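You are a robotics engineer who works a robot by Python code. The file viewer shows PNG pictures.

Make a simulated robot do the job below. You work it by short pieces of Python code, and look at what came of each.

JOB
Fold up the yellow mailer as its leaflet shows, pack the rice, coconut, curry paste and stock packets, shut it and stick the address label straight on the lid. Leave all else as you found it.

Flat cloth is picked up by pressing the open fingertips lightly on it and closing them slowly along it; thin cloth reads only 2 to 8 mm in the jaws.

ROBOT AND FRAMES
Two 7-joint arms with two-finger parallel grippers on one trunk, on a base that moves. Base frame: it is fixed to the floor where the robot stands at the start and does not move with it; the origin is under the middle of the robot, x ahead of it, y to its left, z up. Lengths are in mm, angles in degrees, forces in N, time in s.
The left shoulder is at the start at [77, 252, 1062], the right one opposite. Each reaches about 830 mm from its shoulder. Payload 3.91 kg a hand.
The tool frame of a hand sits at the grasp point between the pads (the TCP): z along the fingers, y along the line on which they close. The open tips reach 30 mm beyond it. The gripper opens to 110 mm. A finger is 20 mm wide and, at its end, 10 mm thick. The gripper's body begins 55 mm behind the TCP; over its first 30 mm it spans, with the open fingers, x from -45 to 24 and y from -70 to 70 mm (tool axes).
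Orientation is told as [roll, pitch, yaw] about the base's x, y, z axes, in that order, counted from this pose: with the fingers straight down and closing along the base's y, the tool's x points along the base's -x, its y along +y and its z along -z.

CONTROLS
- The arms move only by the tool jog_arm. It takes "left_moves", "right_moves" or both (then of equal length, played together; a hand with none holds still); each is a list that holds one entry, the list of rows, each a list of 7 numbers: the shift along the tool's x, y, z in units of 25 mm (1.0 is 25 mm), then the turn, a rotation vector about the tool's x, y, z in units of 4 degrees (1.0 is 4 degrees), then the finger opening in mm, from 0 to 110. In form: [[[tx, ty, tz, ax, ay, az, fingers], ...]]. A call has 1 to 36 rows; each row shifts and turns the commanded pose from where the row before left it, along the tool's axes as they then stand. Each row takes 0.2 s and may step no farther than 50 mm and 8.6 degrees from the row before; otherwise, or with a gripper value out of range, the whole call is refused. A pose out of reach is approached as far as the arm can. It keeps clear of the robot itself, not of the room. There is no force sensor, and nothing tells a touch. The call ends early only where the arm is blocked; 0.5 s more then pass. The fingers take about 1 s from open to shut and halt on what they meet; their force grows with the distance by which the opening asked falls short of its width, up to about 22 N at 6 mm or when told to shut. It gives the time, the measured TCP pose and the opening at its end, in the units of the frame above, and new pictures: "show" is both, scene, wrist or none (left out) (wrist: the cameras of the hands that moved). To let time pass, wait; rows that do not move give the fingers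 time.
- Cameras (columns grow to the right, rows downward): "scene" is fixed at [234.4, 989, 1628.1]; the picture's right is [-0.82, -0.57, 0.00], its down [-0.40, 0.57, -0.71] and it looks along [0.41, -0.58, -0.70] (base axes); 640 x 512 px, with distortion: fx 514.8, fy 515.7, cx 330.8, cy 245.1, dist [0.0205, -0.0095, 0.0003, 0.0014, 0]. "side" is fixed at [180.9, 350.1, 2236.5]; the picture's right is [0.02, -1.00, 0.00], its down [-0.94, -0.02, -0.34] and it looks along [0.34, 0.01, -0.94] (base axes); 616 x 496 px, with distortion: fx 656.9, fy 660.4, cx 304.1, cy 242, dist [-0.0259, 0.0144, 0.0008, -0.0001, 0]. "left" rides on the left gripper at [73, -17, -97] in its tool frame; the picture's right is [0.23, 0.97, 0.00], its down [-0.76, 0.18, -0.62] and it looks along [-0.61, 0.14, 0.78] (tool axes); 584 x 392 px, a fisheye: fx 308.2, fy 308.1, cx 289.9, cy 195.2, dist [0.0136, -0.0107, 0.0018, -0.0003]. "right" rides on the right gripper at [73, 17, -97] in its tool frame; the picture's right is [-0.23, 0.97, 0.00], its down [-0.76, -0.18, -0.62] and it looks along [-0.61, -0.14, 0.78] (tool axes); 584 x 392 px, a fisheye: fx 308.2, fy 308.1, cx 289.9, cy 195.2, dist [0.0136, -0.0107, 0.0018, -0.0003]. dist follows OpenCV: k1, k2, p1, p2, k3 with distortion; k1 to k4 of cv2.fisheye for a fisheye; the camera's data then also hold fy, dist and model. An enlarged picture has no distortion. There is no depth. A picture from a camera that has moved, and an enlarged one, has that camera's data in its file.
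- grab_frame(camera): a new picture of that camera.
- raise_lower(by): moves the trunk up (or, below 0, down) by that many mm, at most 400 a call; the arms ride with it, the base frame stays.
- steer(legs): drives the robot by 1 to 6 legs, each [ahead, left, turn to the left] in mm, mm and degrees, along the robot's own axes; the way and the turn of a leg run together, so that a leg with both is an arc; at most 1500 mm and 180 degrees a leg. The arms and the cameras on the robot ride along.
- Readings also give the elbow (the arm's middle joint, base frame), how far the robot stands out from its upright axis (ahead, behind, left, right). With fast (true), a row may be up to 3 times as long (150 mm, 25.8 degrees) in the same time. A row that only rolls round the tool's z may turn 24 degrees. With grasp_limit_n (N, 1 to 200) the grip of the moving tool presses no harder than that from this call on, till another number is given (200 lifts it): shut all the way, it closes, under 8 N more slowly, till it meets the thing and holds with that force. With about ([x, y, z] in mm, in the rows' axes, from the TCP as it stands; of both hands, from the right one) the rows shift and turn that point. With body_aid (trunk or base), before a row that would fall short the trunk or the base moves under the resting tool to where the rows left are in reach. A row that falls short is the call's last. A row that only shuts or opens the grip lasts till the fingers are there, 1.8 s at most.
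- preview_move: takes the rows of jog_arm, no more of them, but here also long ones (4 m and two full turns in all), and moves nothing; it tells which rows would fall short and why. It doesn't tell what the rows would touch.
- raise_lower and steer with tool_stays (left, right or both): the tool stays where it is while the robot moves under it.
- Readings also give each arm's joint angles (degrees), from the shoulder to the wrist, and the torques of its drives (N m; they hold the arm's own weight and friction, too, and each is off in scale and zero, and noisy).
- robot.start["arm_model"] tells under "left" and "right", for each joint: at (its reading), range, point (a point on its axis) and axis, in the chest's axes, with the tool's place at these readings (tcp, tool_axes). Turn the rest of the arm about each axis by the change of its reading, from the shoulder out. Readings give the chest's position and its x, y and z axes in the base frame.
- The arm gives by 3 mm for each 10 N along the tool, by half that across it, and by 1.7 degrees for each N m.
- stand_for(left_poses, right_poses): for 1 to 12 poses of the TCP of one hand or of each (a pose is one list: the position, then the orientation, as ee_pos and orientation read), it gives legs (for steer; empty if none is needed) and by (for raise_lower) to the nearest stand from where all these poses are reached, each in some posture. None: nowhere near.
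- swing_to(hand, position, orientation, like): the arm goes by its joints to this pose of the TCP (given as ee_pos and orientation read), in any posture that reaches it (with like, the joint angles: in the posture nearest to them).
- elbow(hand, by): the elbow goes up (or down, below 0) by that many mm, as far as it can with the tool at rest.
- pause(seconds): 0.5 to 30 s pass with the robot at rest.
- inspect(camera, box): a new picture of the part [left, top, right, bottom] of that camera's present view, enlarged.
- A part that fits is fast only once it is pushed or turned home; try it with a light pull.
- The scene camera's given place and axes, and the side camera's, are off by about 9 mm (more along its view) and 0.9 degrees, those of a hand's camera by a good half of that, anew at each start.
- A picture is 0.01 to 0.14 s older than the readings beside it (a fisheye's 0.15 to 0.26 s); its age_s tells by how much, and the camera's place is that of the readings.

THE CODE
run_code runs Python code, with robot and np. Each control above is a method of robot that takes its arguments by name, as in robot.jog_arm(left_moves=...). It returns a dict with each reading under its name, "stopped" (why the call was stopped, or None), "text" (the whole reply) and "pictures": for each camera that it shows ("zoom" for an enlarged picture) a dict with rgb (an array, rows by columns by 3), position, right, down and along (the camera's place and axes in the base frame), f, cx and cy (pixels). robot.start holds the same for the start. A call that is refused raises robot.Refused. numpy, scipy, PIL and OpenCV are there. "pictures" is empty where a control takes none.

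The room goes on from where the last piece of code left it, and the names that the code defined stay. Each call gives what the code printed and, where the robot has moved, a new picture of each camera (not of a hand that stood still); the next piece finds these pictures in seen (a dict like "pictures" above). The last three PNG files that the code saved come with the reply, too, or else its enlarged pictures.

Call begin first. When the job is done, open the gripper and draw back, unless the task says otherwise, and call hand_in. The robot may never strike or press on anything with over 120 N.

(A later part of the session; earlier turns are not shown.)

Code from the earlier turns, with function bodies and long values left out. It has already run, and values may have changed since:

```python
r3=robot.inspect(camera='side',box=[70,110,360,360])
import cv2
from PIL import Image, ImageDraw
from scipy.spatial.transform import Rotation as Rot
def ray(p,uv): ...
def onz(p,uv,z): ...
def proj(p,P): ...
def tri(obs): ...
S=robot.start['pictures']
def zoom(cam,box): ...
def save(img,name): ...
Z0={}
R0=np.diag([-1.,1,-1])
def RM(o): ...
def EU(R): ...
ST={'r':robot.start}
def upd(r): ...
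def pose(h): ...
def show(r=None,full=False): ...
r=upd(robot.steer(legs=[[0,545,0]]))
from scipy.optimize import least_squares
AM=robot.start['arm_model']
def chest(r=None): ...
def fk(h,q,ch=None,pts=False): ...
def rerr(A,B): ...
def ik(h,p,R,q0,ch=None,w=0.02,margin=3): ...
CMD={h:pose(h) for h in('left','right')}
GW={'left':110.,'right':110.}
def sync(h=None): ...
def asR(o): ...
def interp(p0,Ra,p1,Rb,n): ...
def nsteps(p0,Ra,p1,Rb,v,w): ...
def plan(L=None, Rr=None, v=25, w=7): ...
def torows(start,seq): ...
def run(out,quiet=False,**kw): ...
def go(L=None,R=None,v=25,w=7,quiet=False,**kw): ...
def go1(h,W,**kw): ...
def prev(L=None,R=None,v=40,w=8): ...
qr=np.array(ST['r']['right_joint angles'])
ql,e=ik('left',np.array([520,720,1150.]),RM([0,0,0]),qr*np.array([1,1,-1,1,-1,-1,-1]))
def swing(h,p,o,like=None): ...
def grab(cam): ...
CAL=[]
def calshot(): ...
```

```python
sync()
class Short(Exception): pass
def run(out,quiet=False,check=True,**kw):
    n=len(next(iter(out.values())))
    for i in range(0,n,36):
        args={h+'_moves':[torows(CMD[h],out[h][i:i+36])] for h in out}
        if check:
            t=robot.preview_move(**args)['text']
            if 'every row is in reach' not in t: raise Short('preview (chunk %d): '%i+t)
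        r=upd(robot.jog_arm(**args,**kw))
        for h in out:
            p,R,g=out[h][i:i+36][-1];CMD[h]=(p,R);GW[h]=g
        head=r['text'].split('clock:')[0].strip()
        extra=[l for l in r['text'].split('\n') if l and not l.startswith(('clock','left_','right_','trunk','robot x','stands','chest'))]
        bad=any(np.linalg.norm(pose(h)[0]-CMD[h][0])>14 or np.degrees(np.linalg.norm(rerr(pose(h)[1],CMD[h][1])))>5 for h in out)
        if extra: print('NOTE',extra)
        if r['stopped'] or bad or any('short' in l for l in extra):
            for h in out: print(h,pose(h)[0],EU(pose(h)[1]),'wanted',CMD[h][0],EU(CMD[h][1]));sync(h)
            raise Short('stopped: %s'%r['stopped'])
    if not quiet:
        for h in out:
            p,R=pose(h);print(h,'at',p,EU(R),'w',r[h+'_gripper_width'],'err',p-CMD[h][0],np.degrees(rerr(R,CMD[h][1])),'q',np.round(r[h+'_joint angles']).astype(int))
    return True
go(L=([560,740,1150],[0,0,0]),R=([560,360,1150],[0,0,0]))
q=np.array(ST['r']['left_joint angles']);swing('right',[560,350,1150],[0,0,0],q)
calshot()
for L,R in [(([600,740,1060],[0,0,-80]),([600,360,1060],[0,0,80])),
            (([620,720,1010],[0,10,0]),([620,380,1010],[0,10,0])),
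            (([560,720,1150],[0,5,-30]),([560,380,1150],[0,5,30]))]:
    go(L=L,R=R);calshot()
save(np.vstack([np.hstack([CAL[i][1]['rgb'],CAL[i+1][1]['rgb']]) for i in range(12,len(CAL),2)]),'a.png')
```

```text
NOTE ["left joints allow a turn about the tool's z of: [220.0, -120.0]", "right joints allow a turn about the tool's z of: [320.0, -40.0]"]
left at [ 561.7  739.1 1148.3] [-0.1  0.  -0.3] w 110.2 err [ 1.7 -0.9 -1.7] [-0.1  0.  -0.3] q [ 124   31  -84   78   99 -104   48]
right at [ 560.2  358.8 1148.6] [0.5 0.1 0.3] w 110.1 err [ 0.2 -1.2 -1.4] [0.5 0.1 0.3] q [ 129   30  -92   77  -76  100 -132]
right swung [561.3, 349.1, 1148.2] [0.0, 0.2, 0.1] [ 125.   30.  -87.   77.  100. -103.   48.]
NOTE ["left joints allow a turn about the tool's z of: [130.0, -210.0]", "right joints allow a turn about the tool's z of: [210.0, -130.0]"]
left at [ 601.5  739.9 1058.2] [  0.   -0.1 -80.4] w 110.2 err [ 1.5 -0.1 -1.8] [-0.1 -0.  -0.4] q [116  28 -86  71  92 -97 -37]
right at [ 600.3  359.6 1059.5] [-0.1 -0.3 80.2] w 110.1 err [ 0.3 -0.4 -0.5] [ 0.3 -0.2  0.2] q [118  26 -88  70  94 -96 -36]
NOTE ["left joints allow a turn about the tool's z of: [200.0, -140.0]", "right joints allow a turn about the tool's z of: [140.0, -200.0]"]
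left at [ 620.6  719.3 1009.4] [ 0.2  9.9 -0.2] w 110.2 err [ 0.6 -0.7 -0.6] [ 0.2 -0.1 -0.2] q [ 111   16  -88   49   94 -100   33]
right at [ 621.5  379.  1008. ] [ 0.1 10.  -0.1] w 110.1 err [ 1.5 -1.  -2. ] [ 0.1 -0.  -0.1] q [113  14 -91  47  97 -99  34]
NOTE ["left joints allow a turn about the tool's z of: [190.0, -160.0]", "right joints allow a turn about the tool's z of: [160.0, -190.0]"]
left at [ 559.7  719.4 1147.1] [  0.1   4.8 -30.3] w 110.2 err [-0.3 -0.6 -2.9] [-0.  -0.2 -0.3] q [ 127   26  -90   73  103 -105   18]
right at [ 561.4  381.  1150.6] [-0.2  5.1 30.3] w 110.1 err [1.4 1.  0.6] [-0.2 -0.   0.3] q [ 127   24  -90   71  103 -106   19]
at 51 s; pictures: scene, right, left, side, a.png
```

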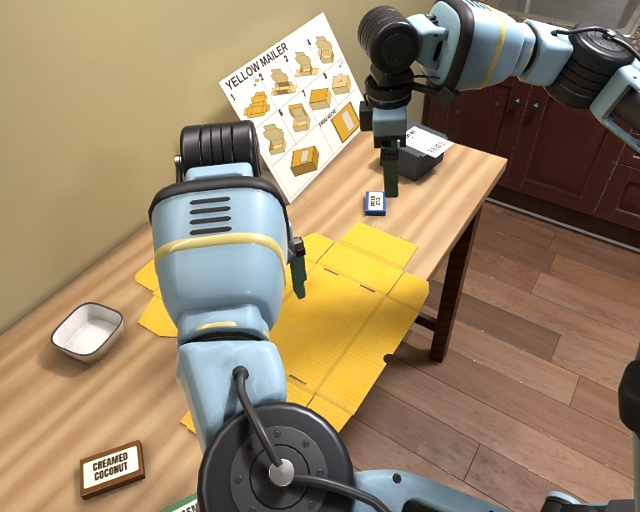

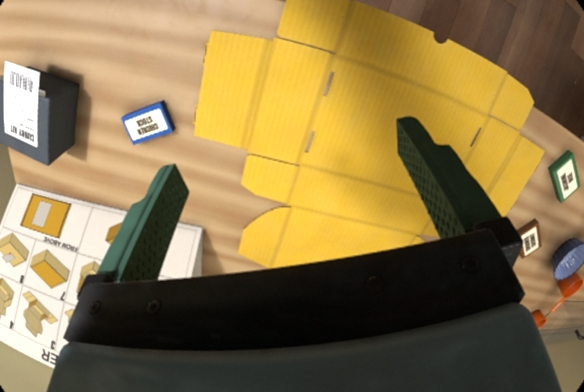

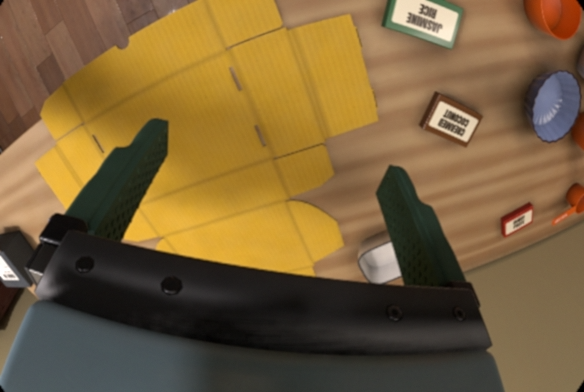

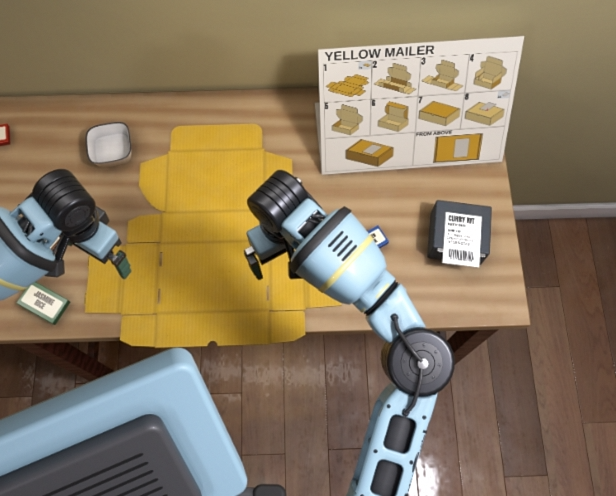

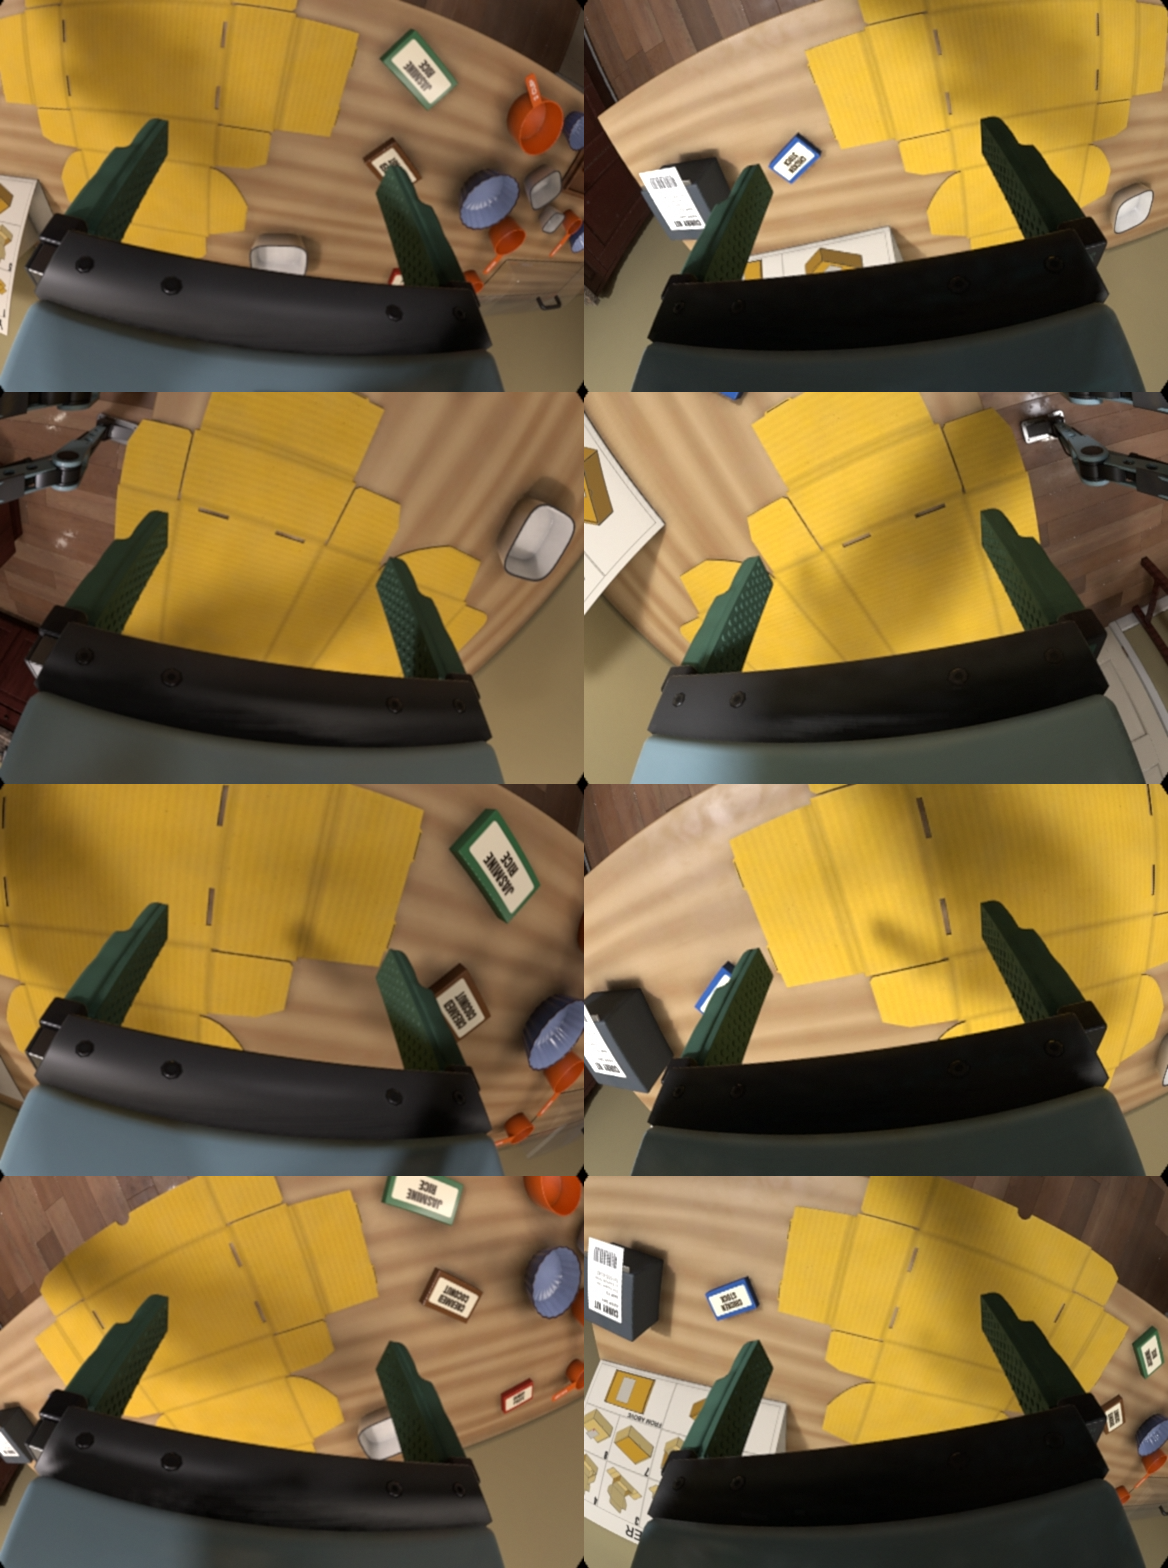

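```python
def rect(p,x0,x1,y0,y1,z,s=2):
    xs=np.arange(x1,x0,-1/s);ys=np.arange(y1,y0,-1/s)
    X,Y=np.meshgrid(xs,ys,indexing='ij')
    u=proj(p,np.stack([X.ravel(),Y.ravel(),np.full(X.size,z)],1)).astype(np.float32)
    return cv2.remap(p['rgb'],u[:,0].reshape(X.shape),u[:,1].reshape(X.shape),cv2.INTER_LINEAR)
def yell(img):
    f=img.astype(np.float32)+4
    return (f[...,1]-f[...,2])/(f[...,1]+f[...,2])
M=rect(r3['pictures']['zoom'],410,1010,250,850,899)
for k in('side0','side1','side2','side3'):
    m=rect(Z0[k],410,1010,250,850,899);ok=cv2.erode((m.sum(2)>0).astype(np.uint8),np.ones((5,5)))>0;M[ok]=m[ok]
save(M,'a.png')
y=yell(CAL[14][1]['rgb']);y2=yell(Z0['scene3']['rgb']);print(np.percentile(y,[10,30,50,60,70,80,90])*100,np.percentile(y2,[10,30,50,70,90])*100,np.percentile(yell(M),[10,30,50,70,90])*100)
```

```text
[ 3.4 10.8 16.9 18.  35.1 47.5 49.7] [13.8 15.8 43.9 46.  47.9] [ 9.9 15.3 43.  46.1 48.3]
at 51 s; pictures: a.png
```

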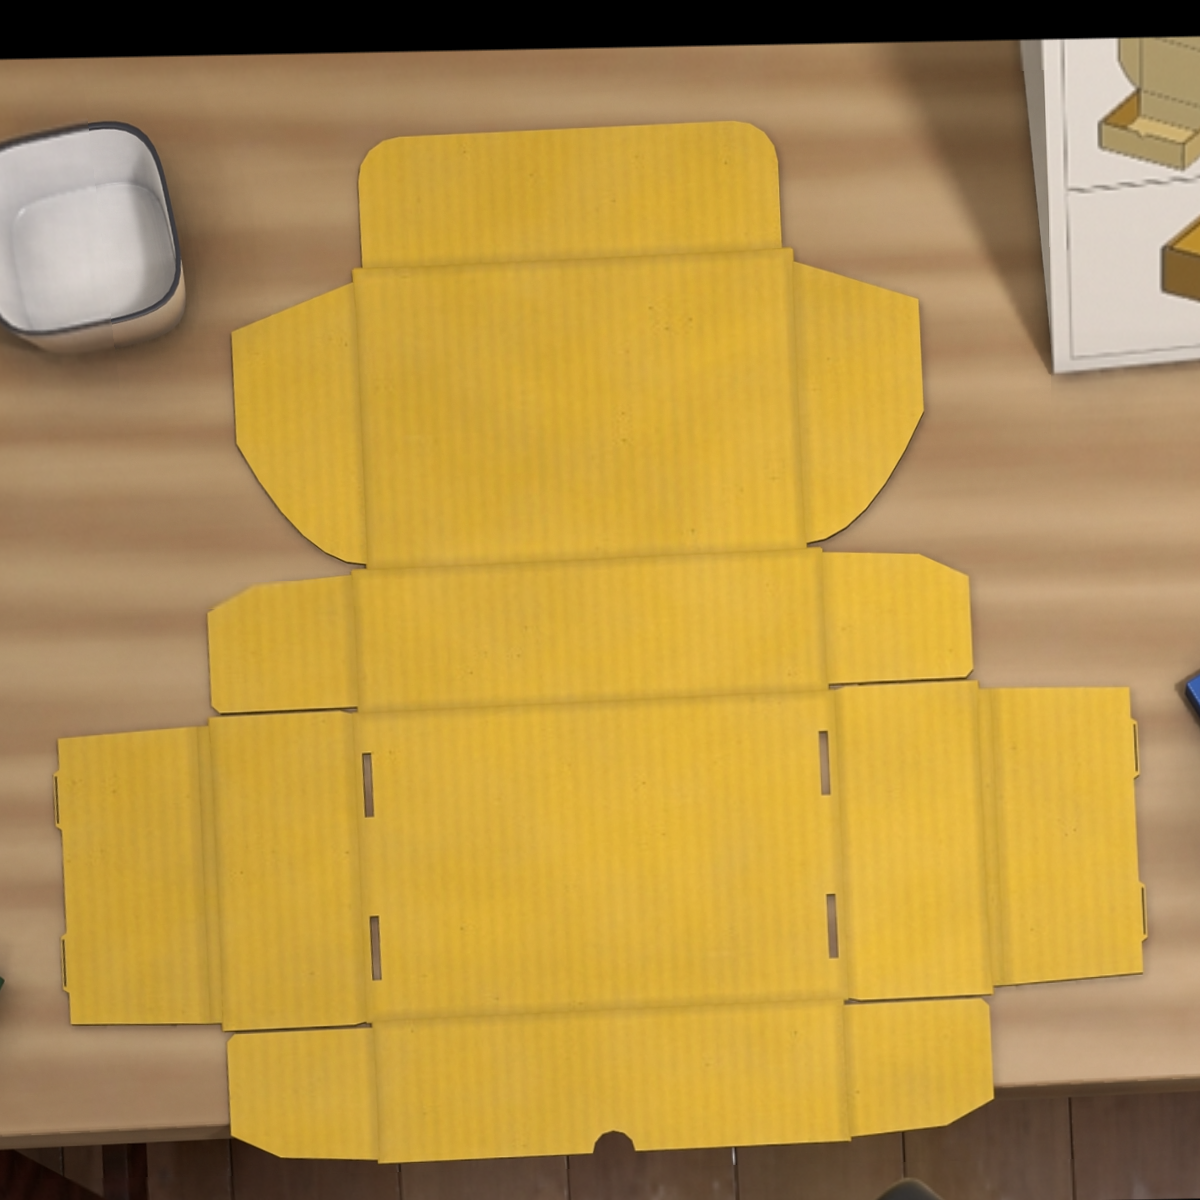

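```python
from scipy import ndimage as ndi
def camR(p): return np.stack([p['right'],p['down'],p['along']],1).astype(float)
def corr(p,c):
    q=dict(p);R=camR(p);R2=R@Rot.from_rotvec(np.radians(c[3:])).as_matrix()
    q['position']=np.array(p['position'])+R@c[:3];q['right'],q['down'],q['along']=R2.T;return q
mk=cv2.GaussianBlur(yell(M),(0,0),0.7)>0.32
mk&=M[...,0]>110
lab,n=ndi.label(mk);mk=lab==lab[850,600]
mk=ndi.binary_closing(mk,iterations=3)&ndi.binary_dilation(mk,iterations=4)
SDF=(ndi.distance_transform_edt(~mk)-ndi.distance_transform_edt(mk));SDF=cv2.GaussianBlur((SDF-0.5*np.sign(SDF))/2,(0,0),1)
def cpts(p,step=3):
    im=p['rgb'];up=cv2.resize(im,None,fx=3,fy=3,interpolation=cv2.INTER_CUBIC)
    y=cv2.GaussianBlur(yell(up),(0,0),1.5);m=(y>0.32)&(up[...,0]>90)&(up[...,0]>up[...,1])
    bad=(up[...,0].astype(int)<up[...,1].astype(int)+5)|(up[...,0]<35)
    if 'dist' not in p or len(p['dist'])!=4: bad[:]=False
    bad=cv2.dilate(bad.astype(np.uint8),np.ones((25,25)))>0
    cs,_=cv2.findContours(m.astype(np.uint8),cv2.RETR_LIST,cv2.CHAIN_APPROX_NONE)
    P=np.vstack([c[:,0] for c in cs if len(c)>60])[::step*3]
    H,W=m.shape;ok=(P[:,0]>12)&(P[:,1]>12)&(P[:,0]<W-12)&(P[:,1]<H-12)&~bad[P[:,1],P[:,0]]
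    return (P[ok]+0.5)/3-0.5
VIEWS=[(h,p) for h,p in CAL]+[('scene',Z0['scene%d'%i]) for i in range(5)]
VV=[]
for h,p in VIEWS:
    u=cpts(p,3 if h!='scene' else 8);v=ray(p,u)@camR(p);P=onz(p,u,899)
    ok=(P[:,0]>420)&(P[:,0]<975)&(P[:,1]>262)&(P[:,1]<840)&(np.linalg.norm(P-p['position'],axis=1)<(480 if h!='scene' else 2000))
    VV.append((h,p,v[ok]))
names=['side','scene','left','right'];sp=S['side']
def resid(x,per=False):
    C={k:x[6*i:6*i+6] for i,k in enumerate(names)};zt=x[24];sc=corr(sp,C['side']);out=[]
    for h,p,v in VV:
        q=corr(p,C[h]);d=v@camR(q).T;P=q['position']+d*((zt-q['position'][2])/d[:,2:3])
        d2=((P-sc['position'])@camR(sc))@camR(sp).T;Q=sp['position']+d2*((899-sp['position'][2])/d2[:,2:3])
        out.append(ndi.map_coordinates(SDF,[(1010-Q[:,0])*2,(850-Q[:,1])*2],order=1,mode='nearest')-x[25+(h=='scene')])
    if per: return out
    sg=np.r_[[6,6,12,.6,.6,.6]*2,[3,3,4,.35,.35,.35]*2]
    return np.r_[np.concatenate(out)*0.25,x[:24]/sg,x[25:]]
x=np.zeros(27);x[24]=899
for fs in(2,0.6,0.25):
    x=least_squares(resid,x,loss='cauchy' if fs<1 else 'soft_l1',f_scale=fs,x_scale=np.r_[[1,1,1,.1,.1,.1]*4,1,1,1],diff_step=None,max_nfev=60).x
    print(np.round(x[:24].reshape(4,6),2).tolist(),x[24:])
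print([(h,len(r),round(float(np.median(abs(r))),2)) for (h,_,_),r in zip(VV,resid(x,True))])
XC=x.copy()
```

```text
[[-3.99, 11.72, -16.66, 0.89, 0.54, 0.32], [11.66, 4.23, 63.51, -0.34, -2.21, 1.88], [4.96, -2.67, -5.52, -0.49, 0.3, 0.02], [2.4, -4.38, -7.34, -0.88, 0.04, -0.36]] [871.7  -0.5 -15.7]
[[7.76, 3.37, -4.55, 0.5, 0.02, 0.48], [-6.1, -0.83, -7.07, -0.01, -0.77, 0.75], [5.1, -2.61, -4.8, -0.36, 0.18, 0.13], [2.07, -2.78, -4.81, -0.32, 0.13, -0.11]] [871.5   0.   -0.3]
[[8.53, 6.1, -3.91, 0.6, -0.01, 0.5], [-4.7, -1.66, -7.31, -0.05, -0.85, 0.79], [4.94, -2.47, -5.17, -0.39, 0.19, 0.15], [2.26, -2.92, -5.08, -0.37, 0.11, -0.1]] [871.7   0.1  -0.2]
[('left', 158, 0.77), ('right', 221, 0.58), ('left', 258, 0.75), ('right', 260, 0.7), ('left', 211, 0.5), ('right', 239, 0.78), ('left', 231, 0.74), ('right', 233, 0.79), ('left', 219, 0.56), ('right', 233, 0.67), ('left', 96, 0.35), ('right', 84, 0.98), ('left', 156, 0.41), ('right', 165, 0.62), ('left', 239, 0.68), ('right', 305, 0.91), ('left', 254, 0.45), ('right', 274, 0.42), ('left', 210, 0.56), ('right', 219, 0.89), ('scene', 136, 0.17), ('scene', 172, 0.31), ('scene', 288, 0.43), ('scene', 295, 0.35), ('scene', 155, 0.21)]
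at 51 s; pictures: none, as the robot has not moved
```

```python
CC={k:XC[6*i:6*i+6].copy() for i,k in enumerate(names)}
_run=run
def grab(cam): 
    p=corr(robot.grab_frame(camera=cam)['pictures'][cam],CC[cam]);return p
def zoom(cam,box):
    p=robot.inspect(camera=cam,box=[int(b) for b in box])['pictures']['zoom'];return corr(p,CC[cam])
FIX={k:corr(S[k],CC[k]) for k in('side','scene')}
def zat(cam,P,half):
    p=FIX[cam] if cam in FIX else grab(cam);u=proj(p,P)[0];H,W=p['rgb'].shape[:2]
    hx=half;hy=half*H/W
    cx=np.clip(u[0],hx,W-hx);cy=np.clip(u[1],hy,H-hy)
    return zoom(cam,[cx-hx,cy-hy,cx+hx,cy+hy])
def run(out,quiet=False,check=True,**kw):
    n=len(next(iter(out.values())))
    for i in range(0,n,36):
        args={h+'_moves':[torows(CMD[h],out[h][i:i+36])] for h in out}
        if check:
            t=robot.preview_move(**args)['text']
            if 'every row is in reach' not in t: raise Short('preview (chunk %d): '%i+t)
        r=upd(robot.jog_arm(**args,**kw))
        for h in out:
            p,R,g=out[h][i:i+36][-1];CMD[h]=(p,R);GW[h]=g
        extra=[l for l in r['text'].split('\n') if l and not l.startswith(('clock','left_','right_','trunk','robot x','stands','chest','left joints allow','right joints allow'))]
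        bad=any(np.linalg.norm(pose(h)[0]-CMD[h][0])>14 or np.degrees(np.linalg.norm(rerr(pose(h)[1],CMD[h][1])))>5 for h in out)
        if extra: print('NOTE',extra)
        if r['stopped'] or bad or any('short' in l for l in extra):
            for h in out: print(h,pose(h)[0],EU(pose(h)[1]),'wanted',CMD[h][0],EU(CMD[h][1]));sync(h)
            raise Short('stopped: %s'%r['stopped'])
    if not quiet:
        for h in out:
            p,R=pose(h);print(h,'at',p,EU(R),'w',r[h+'_gripper_width'],'err',p-CMD[h][0],np.degrees(rerr(R,CMD[h][1])),'q',np.round(r[h+'_joint angles']).astype(int))
    return True
go(L=([420,900,1100],[0,0,0]),R=([560,480,945],[0,0,0],0))
go(R=(None,None,0))
for z in list(range(935,905,-6))+list(range(906,893,-2)):
    go(R=([560,480,z],[0,0,0]),v=5,quiet=True,check=False);p=pose('right')[0];print(z,p,ST['r']['right_joint torques'][:4])
    if p[2]-z>2.5: break
save(zat('scene',[560,480,930],55)['rgb'],'a.png')
```

```text
left at [ 420.4  899.2 1098.5] [-0.1  0.1  0. ] w 110.2 err [ 0.4 -0.8 -1.5] [-0.1  0.1  0. ] q [ 129   70  -93  115  102 -100   46]
right at [558.6 479.3 943.9] [-0.1 -0.2  0. ] w 0.3 err [-1.4 -0.7 -1.1] [-0.1 -0.2 -0. ] q [111  15 -99  75  92 -81  60]
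right at [560.9 480.2 944. ] [ 0.  -0.2  0. ] w 0.3 err [ 0.9  0.2 -1. ] [ 0.  -0.2 -0. ] q [111  15 -99  74  92 -81  59]
935 [559.3 479.  936.1] [18.32, 0.58, 11.76, -0.14]
929 [559.1 479.  929.8] [17.71, -0.03, 11.46, -0.54]
923 [559.9 480.1 922.8] [18.34, 0.53, 11.72, 0.04]
917 [561.1 478.6 916.9] [17.91, -0.35, 11.51, -0.46]
911 [559.7 478.9 910.5] [18.41, -0.26, 11.62, -0.17]
906 [561.5 481.  907.4] [17.66, -0.28, 11.4, -0.23]
904 [561.6 480.1 904.3] [18.05, -0.36, 11.38, -0.22]
902 [558.5 481.4 903.4] [16.9, 0.37, 10.99, -0.24]
900 [558.5 481.4 903.4] [15.18, -0.39, 9.81, -0.47]
at 60 s; pictures: scene, right, left, side, a.png
```

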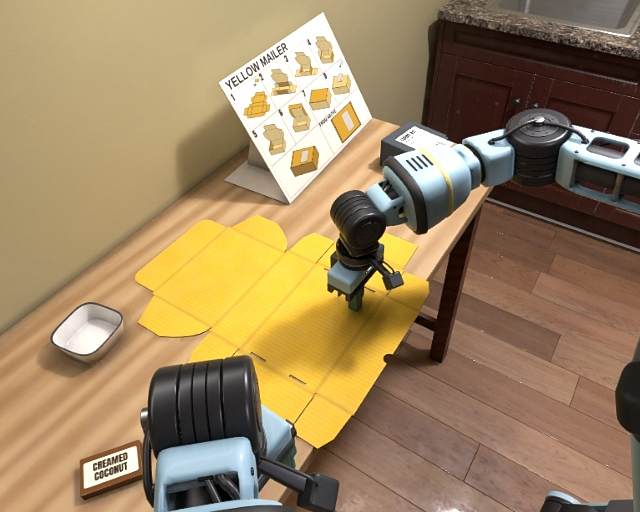

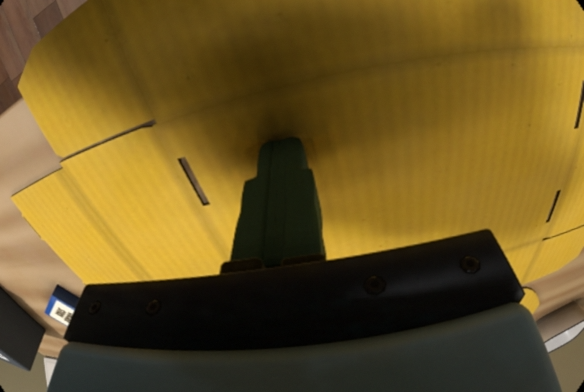

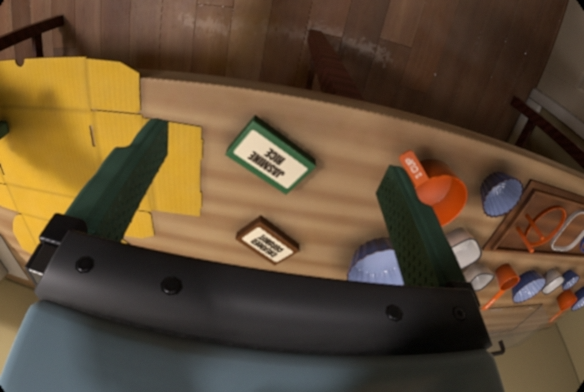

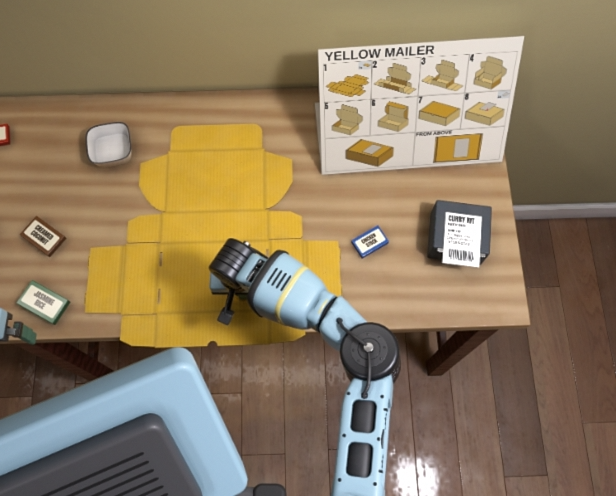

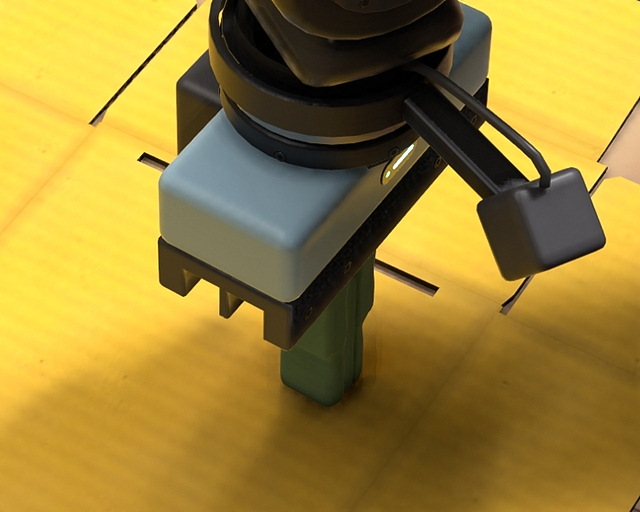

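```python
go(R=([560,480,960],None),v=10)
ZB=872.3
def m2w(px):
    Q=np.array([[1010-b/2,850-a/2,899] for a,b in np.array(px,float).reshape(-1,2)])
    return onz(FIX['side'],proj(sp,Q),ZB)
sl=m2w([(368,785),(376,948),(824,763),(832,926)]);print(sl)
O=sl.mean(0);ey=(sl[0]+sl[1]-sl[2]-sl[3]);ey/=np.linalg.norm(ey);ex=np.cross(ey,[0,0,1.]);print(O,np.degrees(np.arctan2(ex[1],ex[0])))
B0=(O.copy(),np.degrees(np.arctan2(ex[1],ex[0])))
def rectB(p,O,yaw,u0,u1,v0,v1,dz=0,s=2):
    Rz=Rot.from_euler('z',yaw,degrees=True).as_matrix()
    U,V=np.meshgrid(np.arange(u1,u0,-1/s),np.arange(v1,v0,-1/s),indexing='ij')
    u=proj(p,O+np.stack([U.ravel(),V.ravel(),np.full(U.size,dz)],1)@Rz.T).astype(np.float32)
    return cv2.remap(p['rgb'],u[:,0].reshape(U.shape),u[:,1].reshape(U.shape),cv2.INTER_LINEAR)
def mosaic(u0,u1,v0,v1,s):
    M2=rectB(corr(r3['pictures']['zoom'],CC['side']),*B0,u0,u1,v0,v1,s=s)
    for k in('side0','side1','side2','side3'):
        m=rectB(corr(Z0[k],CC['side']),*B0,u0,u1,v0,v1,s=s);ok=cv2.erode((m.sum(2)>0).astype(np.uint8),np.ones((9,9)))>0;M2[ok]=m[ok]
    return M2
def ticks(im,u0,u1,v0,v1,s,st=20):
    im=Image.fromarray(im);d=ImageDraw.Draw(im)
    for u in range(-400,500,st):
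        if u0<u<u1:
            d.text((2,(u1-u)*s-5),str(u),fill=(0,0,255))
            for v in range(-400,400,st):
                if v0<v<v1: d.ellipse([(v1-v)*s-1,(u1-u)*s-1,(v1-v)*s+1,(u1-u)*s+1],fill=(0,0,255))
    for v in range(-400,400,st):
        if v0<v<v1: d.text(((v1-v)*s-8,2),str(v),fill=(0,0,255))
    return np.array(im)
save(ticks(mosaic(-160,170,-10,290,4),-160,170,-10,290,4),'a.png')
save(ticks(mosaic(130,390,-10,220,4),130,390,-10,220,4),'b.png')
print('edge',m2w([(20,1135),(1180,1077)]))
```

```text
right at [559.1 479.8 960.5] [ 0.  -0.4  0.1] w 0.3 err [-0.9 -0.2  0.5] [ 0.  -0.4  0.1] q [112  15 -98  75  92 -83  59]
[[638.8 666.3 872.3]
 [555.  662.6 872.3]
 [648.  432.3 872.3]
 [564.2 428.8 872.3]]
[601.5 547.5 872.3] 2.2443849130275964
edge [[460.6 845.7 872.3]
 [485.1 251.4 872.3]]
at 62 s; pictures: scene, right, side, a.png, b.png
```

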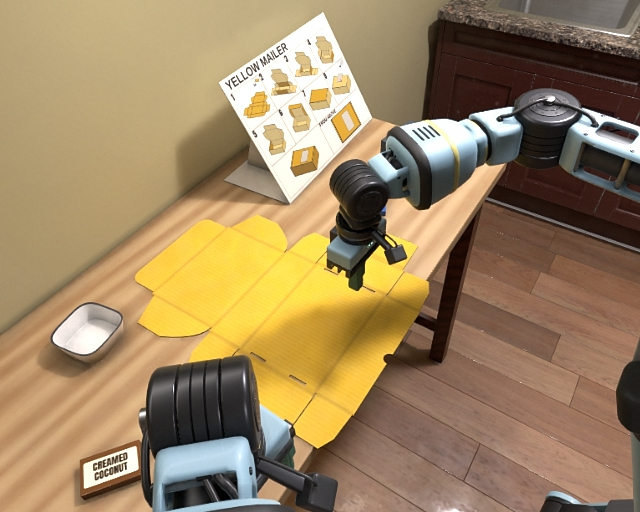

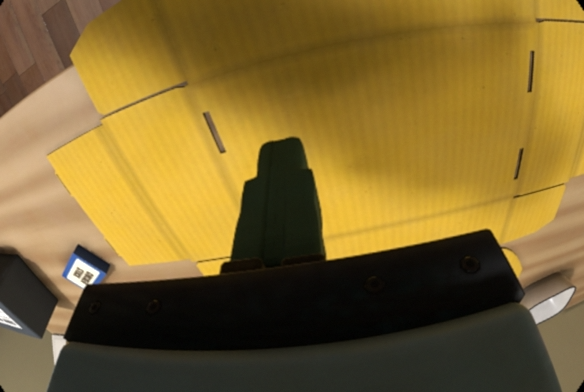

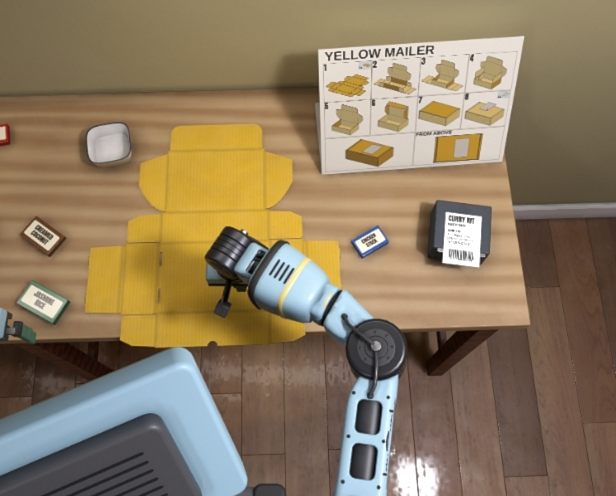

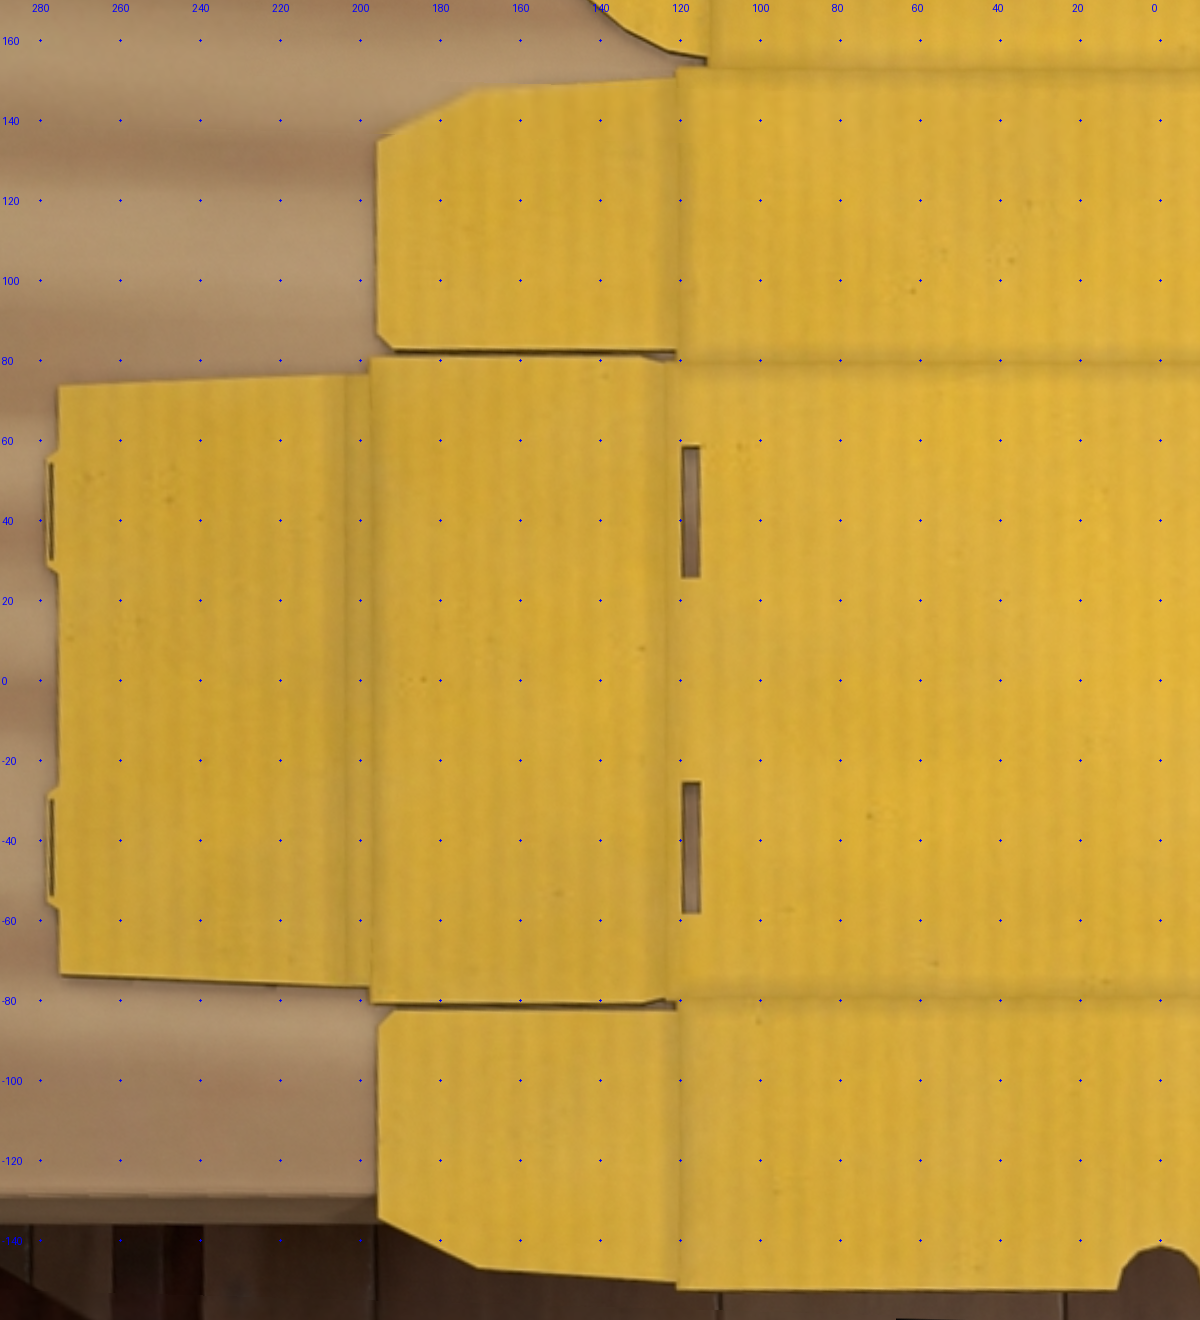

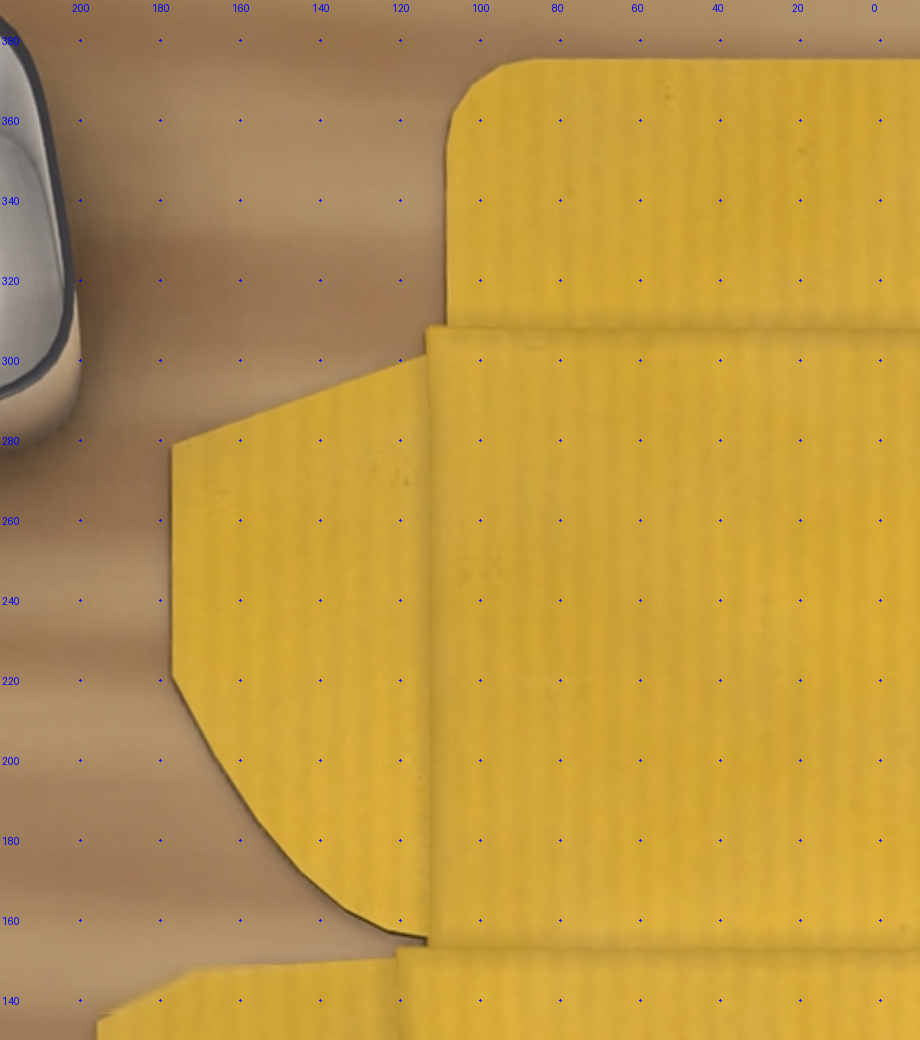

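```python
BX={'O':np.array([601.5,547.5,870.0]),'yaw':2.24}   # origin: table level under floor centre
def RB(): return Rot.from_euler('z',BX['yaw'],degrees=True).as_matrix()
def Bw(p): return BX['O']+np.array(p,float)@RB().T
def wB(p): return (np.array(p,float)-BX['O'])@RB()
def unit(v): v=np.array(v,float);return v/np.linalg.norm(v)
def TR(z,x):  # tool rotation from finger direction and camera side, box axes
    z=unit(z);x=np.array(x,float);x=unit(x-z*(x@z));return RB()@np.stack([x,np.cross(z,x),z],1)
def tip(p,R,w=None,off=(0,0,30)): return (Bw(p)-R@np.array(off,float),R,w)
def tipof(h): p,R=pose(h);return wB(p+R@[0,0,30])
PAN={'base':(None,None,None,[(-79.5,-123.5),(-79.5,123.5),(79.5,123.5),(79.5,-123.5)]),
 'F':('base',(-79.5,0),(0,1),[(-79.5,-120.5),(-152,-120.5),(-152,120.5),(-79.5,120.5)]),
 'K':('base',(79.5,0),(0,-1),[(79.5,-120.5),(153,-120.5),(153,120.5),(79.5,120.5)]),
 'lid':('K',(153,0),(0,-1),[(153,-113),(308,-113),(308,113),(153,113)]),
 'tuck':('lid',(308,0),(0,-1),[(308,-108.5),(354,-108.5),(369,-102),(375.5,-87),(375.5,87),(369,102),(354,108.5),(308,108.5)])}
for n,s in(('L',1),('R',-1)):
    m=lambda L:[(a,b*s) for a,b in L]
    PAN['eF'+n]=('F',(0,120.5*s),(s,0),m([(-82.5,120.5),(-82.5,191.5),(-86.5,196),(-134.5,196),(-147,171),(-150.5,120.5)]))
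    PAN['eK'+n]=('K',(0,120.5*s),(s,0),m([(82.5,120.5),(82.5,191.5),(86.5,196),(134.5,196),(147.5,171),(150.5,120.5)]))
    PAN['S'+n]=('base',(0,123.5*s),(s,0),m([(-81,123.5),(-81,197.5),(81,197.5),(81,123.5)]))
    PAN['T'+n]=('S'+n,(0,197.5*s),(s,0),m([(-77,197.5),(-77,204),(77,204),(77,197.5)]))
    PAN['I'+n]=('T'+n,(0,204*s),(s,0),m([(-77,204),(-74,275.5),(-57,275.5),(-56,278.5),(-29,278.5),(-27,275.5),(27,275.5),(29,278.5),(56,278.5),(57,275.5),(74,275.5),(77,204)]))
    PAN['w'+n]=('lid',(0,113*s),(s,0),m([(156,113),(157,123),(162.5,133.5),(172,145),(185,156),(201,166.5),(221,177),(279,177),(301.5,113)]))
ZM=1.2
def panT(n,A):
    par,o,ax,_=PAN[n]
    if par is None: return np.eye(3),np.zeros(3)
    R,t=panT(par,A);o=np.array([*o,ZM]);Ri=Rot.from_rotvec(np.array([*ax,0.])*np.radians(A.get(n,0))).as_matrix()
    return R@Ri,t+R@(o-Ri@o)
def panP(n,A,uv,dz=0):
    R,t=panT(n,A);uv=np.array(uv,float);return np.concatenate([uv,np.full(uv.shape[:-1]+(1,),ZM+dz)],-1)@R.T+t
def gboxes(h,w):
    s=-1 if h=='left' else 1;a=w/2
    return {'tip+':(-10,10,a,a+10,5,30),'tip-':(-10,10,-a-10,-a,5,30),'fin+':(-10,10,a,a+15,-55,5),'fin-':(-10,10,-a-15,-a,-55,5),
     'body':(-45,24,-70,70,-100,-55),'neck':(-42,42,-42,42,-235,-100),'cam':(62,100,17*s-18,17*s+18,-128,-88)}
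def poly(d,p,P,col,sc=1,close=True):
    P=np.array(P,float);P=np.vstack([P,P[:1]]) if close else P
    Q=np.vstack([np.linspace(P[i],P[i+1],8) for i in range(len(P)-1)])
    ok=(Q-p['position'])@p['along']>5;u=(proj(p,Q)+0.5)*sc-0.5
    for i in range(len(u)-1):
        if ok[i] and ok[i+1] and abs(u[i:i+2]).max()<5000: d.line([*u[i],*u[i+1]],fill=col,width=1)
def over(p,A=None,hands=(),sc=1,only=None):
    im=Image.fromarray(p['rgb'] if sc==1 else cv2.resize(p['rgb'],None,fx=sc,fy=sc,interpolation=cv2.INTER_CUBIC));d=ImageDraw.Draw(im)
    if A is not None:
        for n in (only or PAN): poly(d,p,Bw(panP(n,A,PAN[n][3])),(255,0,0) if n[0] in 'ew' else (0,0,255),sc)
    for h in hands:
        o,R=pose(h)
        for k,(x0,x1,y0,y1,z0,z1) in gboxes(h,ST['r'][h+'_gripper_width']).items():
            for z in(z0,z1): poly(d,p,o+np.array([(x0,y0,z),(x1,y0,z),(x1,y1,z),(x0,y1,z)])@R.T,(255,0,255),sc)
            for x_,y_ in((x0,y0),(x1,y0),(x1,y1),(x0,y1)): poly(d,p,o+np.array([(x_,y_,z0),(x_,y_,z1)])@R.T,(255,0,255),sc,False)
    return np.array(im)
go(R=([520,480,1020],[0,-20,0],30))
go(R=([520,500,1030],Rot.from_euler('z',120,degrees=True).as_matrix()@RM([0,-20,0]),30))
p=zat('scene',pose('right')[0]+[0,0,30],75);save(np.hstack([p['rgb'],over(p,hands=['right'])]),'a.png')
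```

```text
right at [ 521.5  477.5 1021.1] [  0.3 -20.1  -0.2] w 30.2 err [ 1.5 -2.5  1.1] [ 0.3 -0.1 -0.1] q [120  23 -99 102  77 -79  81]
right at [ 521.7  499.3 1029.9] [ -0.1 -20.2 120.1] w 30.2 err [ 1.7 -0.7 -0.1] [0.2 0.  0.1] q [112  22 -87  81 108 -83 -62]
at 67 s; pictures: scene, right, side, a.png
```

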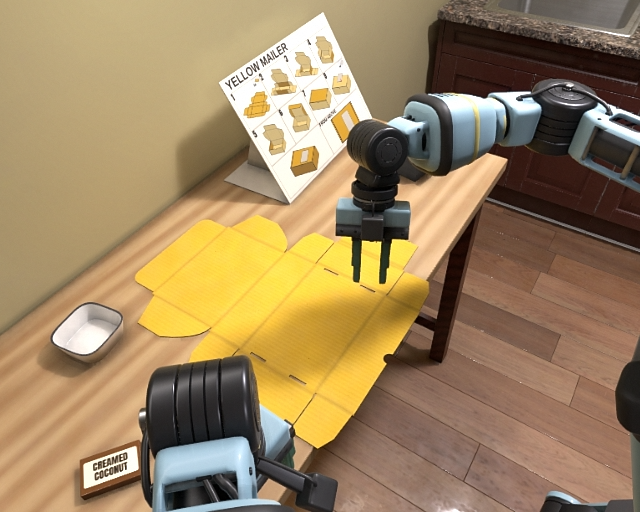

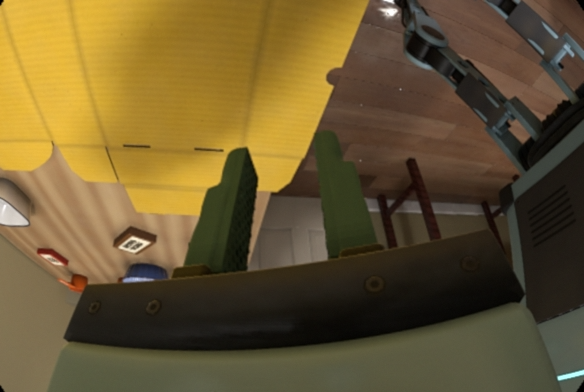

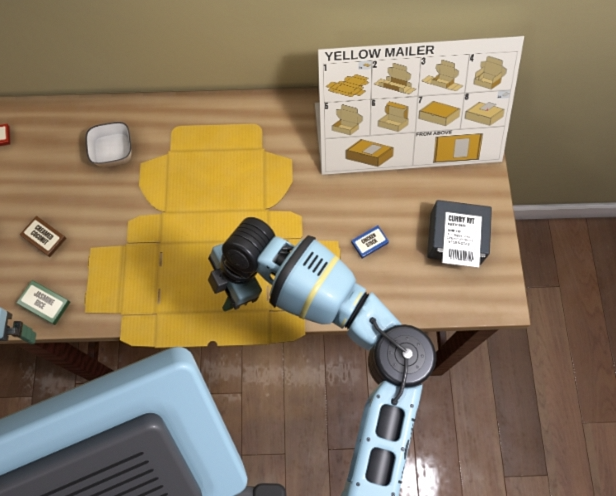

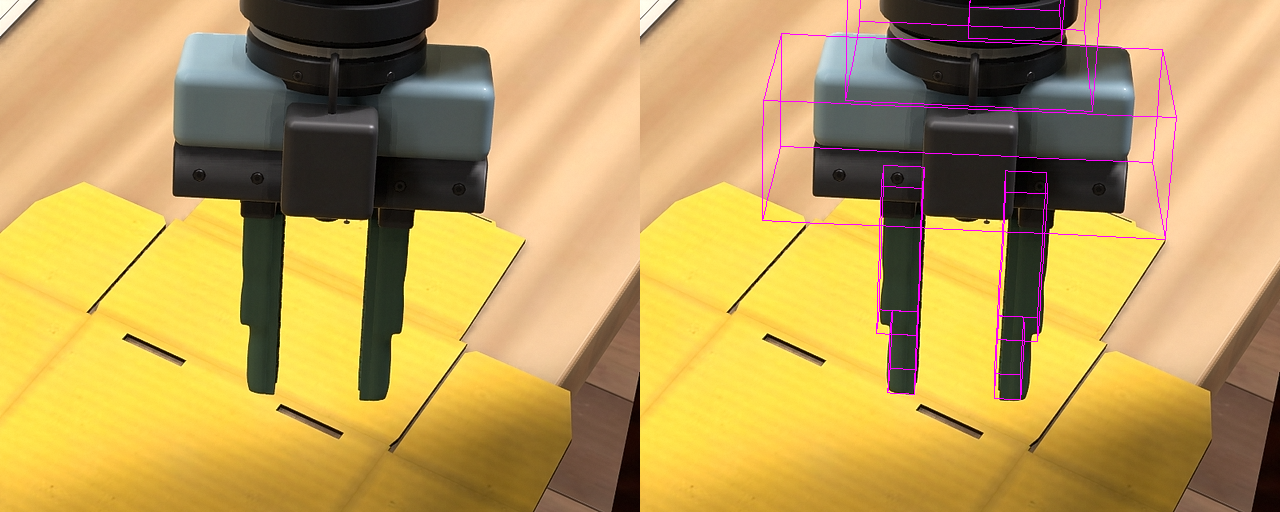

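```python
def gboxes(h,w):
    s=-1 if h=='left' else 1;a=w/2
    return {'tip+':(-10,10,a,a+10,2,30),'tip-':(-10,10,-a-10,-a,2,30),'fin+':(-10,10,a,a+14,-55,2),'fin-':(-10,10,-a-14,-a,-55,2),
     'body':(-24,24,-60,60,-105,-55),'bump':(-45,-24,-18,18,-100,-55),'neck':(-42,42,-42,42,-235,-105),'cam':(62,100,17*s-18,17*s+18,-128,-88)}
sd=lambda a:np.sin(np.radians(a));cd=lambda a:np.cos(np.radians(a))
RL=TR([0.2,-0.3,-1],[0,1,0]);RR=TR([1,0,-1],[0,-1,0])
go(L=tip([10,80,100],RL,0),R=tip([-175,-50,90],RR,0))
def Cw(th,r): return np.array([-79.5-r*cd(th)-1.2*sd(th),0,1.2+r*sd(th)-1.2*cd(th)])
def ftip(th,r=63,v=-50): return tip(Cw(th,r)-10*np.array([sd(45),0,cd(45)])+[0,v,0],RR)
go(L=tip([10,80,15],RL),R=tip([-165,-50,-28],RR),v=15)
go(L=tip([10,80,2.3+4-3],RL),R=ftip(-20,64),v=5)
save(np.hstack([over(grab('left'),{}),over(grab('right'),{},['right'])]),'a.png')
```

```text
left at [602.4 633.4 996.7] [ 11.7 -15.9 -91.5] w 0.0 err [ 0.  -2.7 -1.5] [ 0.2  0.1 -0.5] q [110  27 -91  81  89 -69 -36]
right at [407.2 488.6 980.9] [-45.4   0.   92.3] w 0.0 err [-0.2 -1.3 -0.3] [ 0.  -0.4  0.1] q [ 113   20 -107  134   38  -96   25]
left at [603.9 634.7 911.2] [ 11.7 -15.9 -91.4] w 0.0 err [ 1.5 -1.4 -2. ] [ 0.2  0.1 -0.4] q [104  26 -94  78  85 -62 -36]
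right at [417.8 490.1 861.5] [-45.   -0.2  92.2] w 0.0 err [ 0.4 -0.2 -1.7] [ 0.2  0.  -0. ] q [ 102   18 -120  123   22  -89   29]
left at [602.4 635.2 903.5] [ 12.  -16.  -91.3] w 0.0 err [ 0.  -0.9  2. ] [ 0.1 -0.2 -0.2] q [103  26 -94  78  84 -61 -36]
right at [436.8 491.1 861.3] [-44.9  -0.1  92.3] w 0.0 err [ 0.7  0.1 -1. ] [0.1 0.1 0.1] q [ 103   18 -119  120   23  -86   27]
at 73 s; pictures: scene, right, left, side, a.png
```

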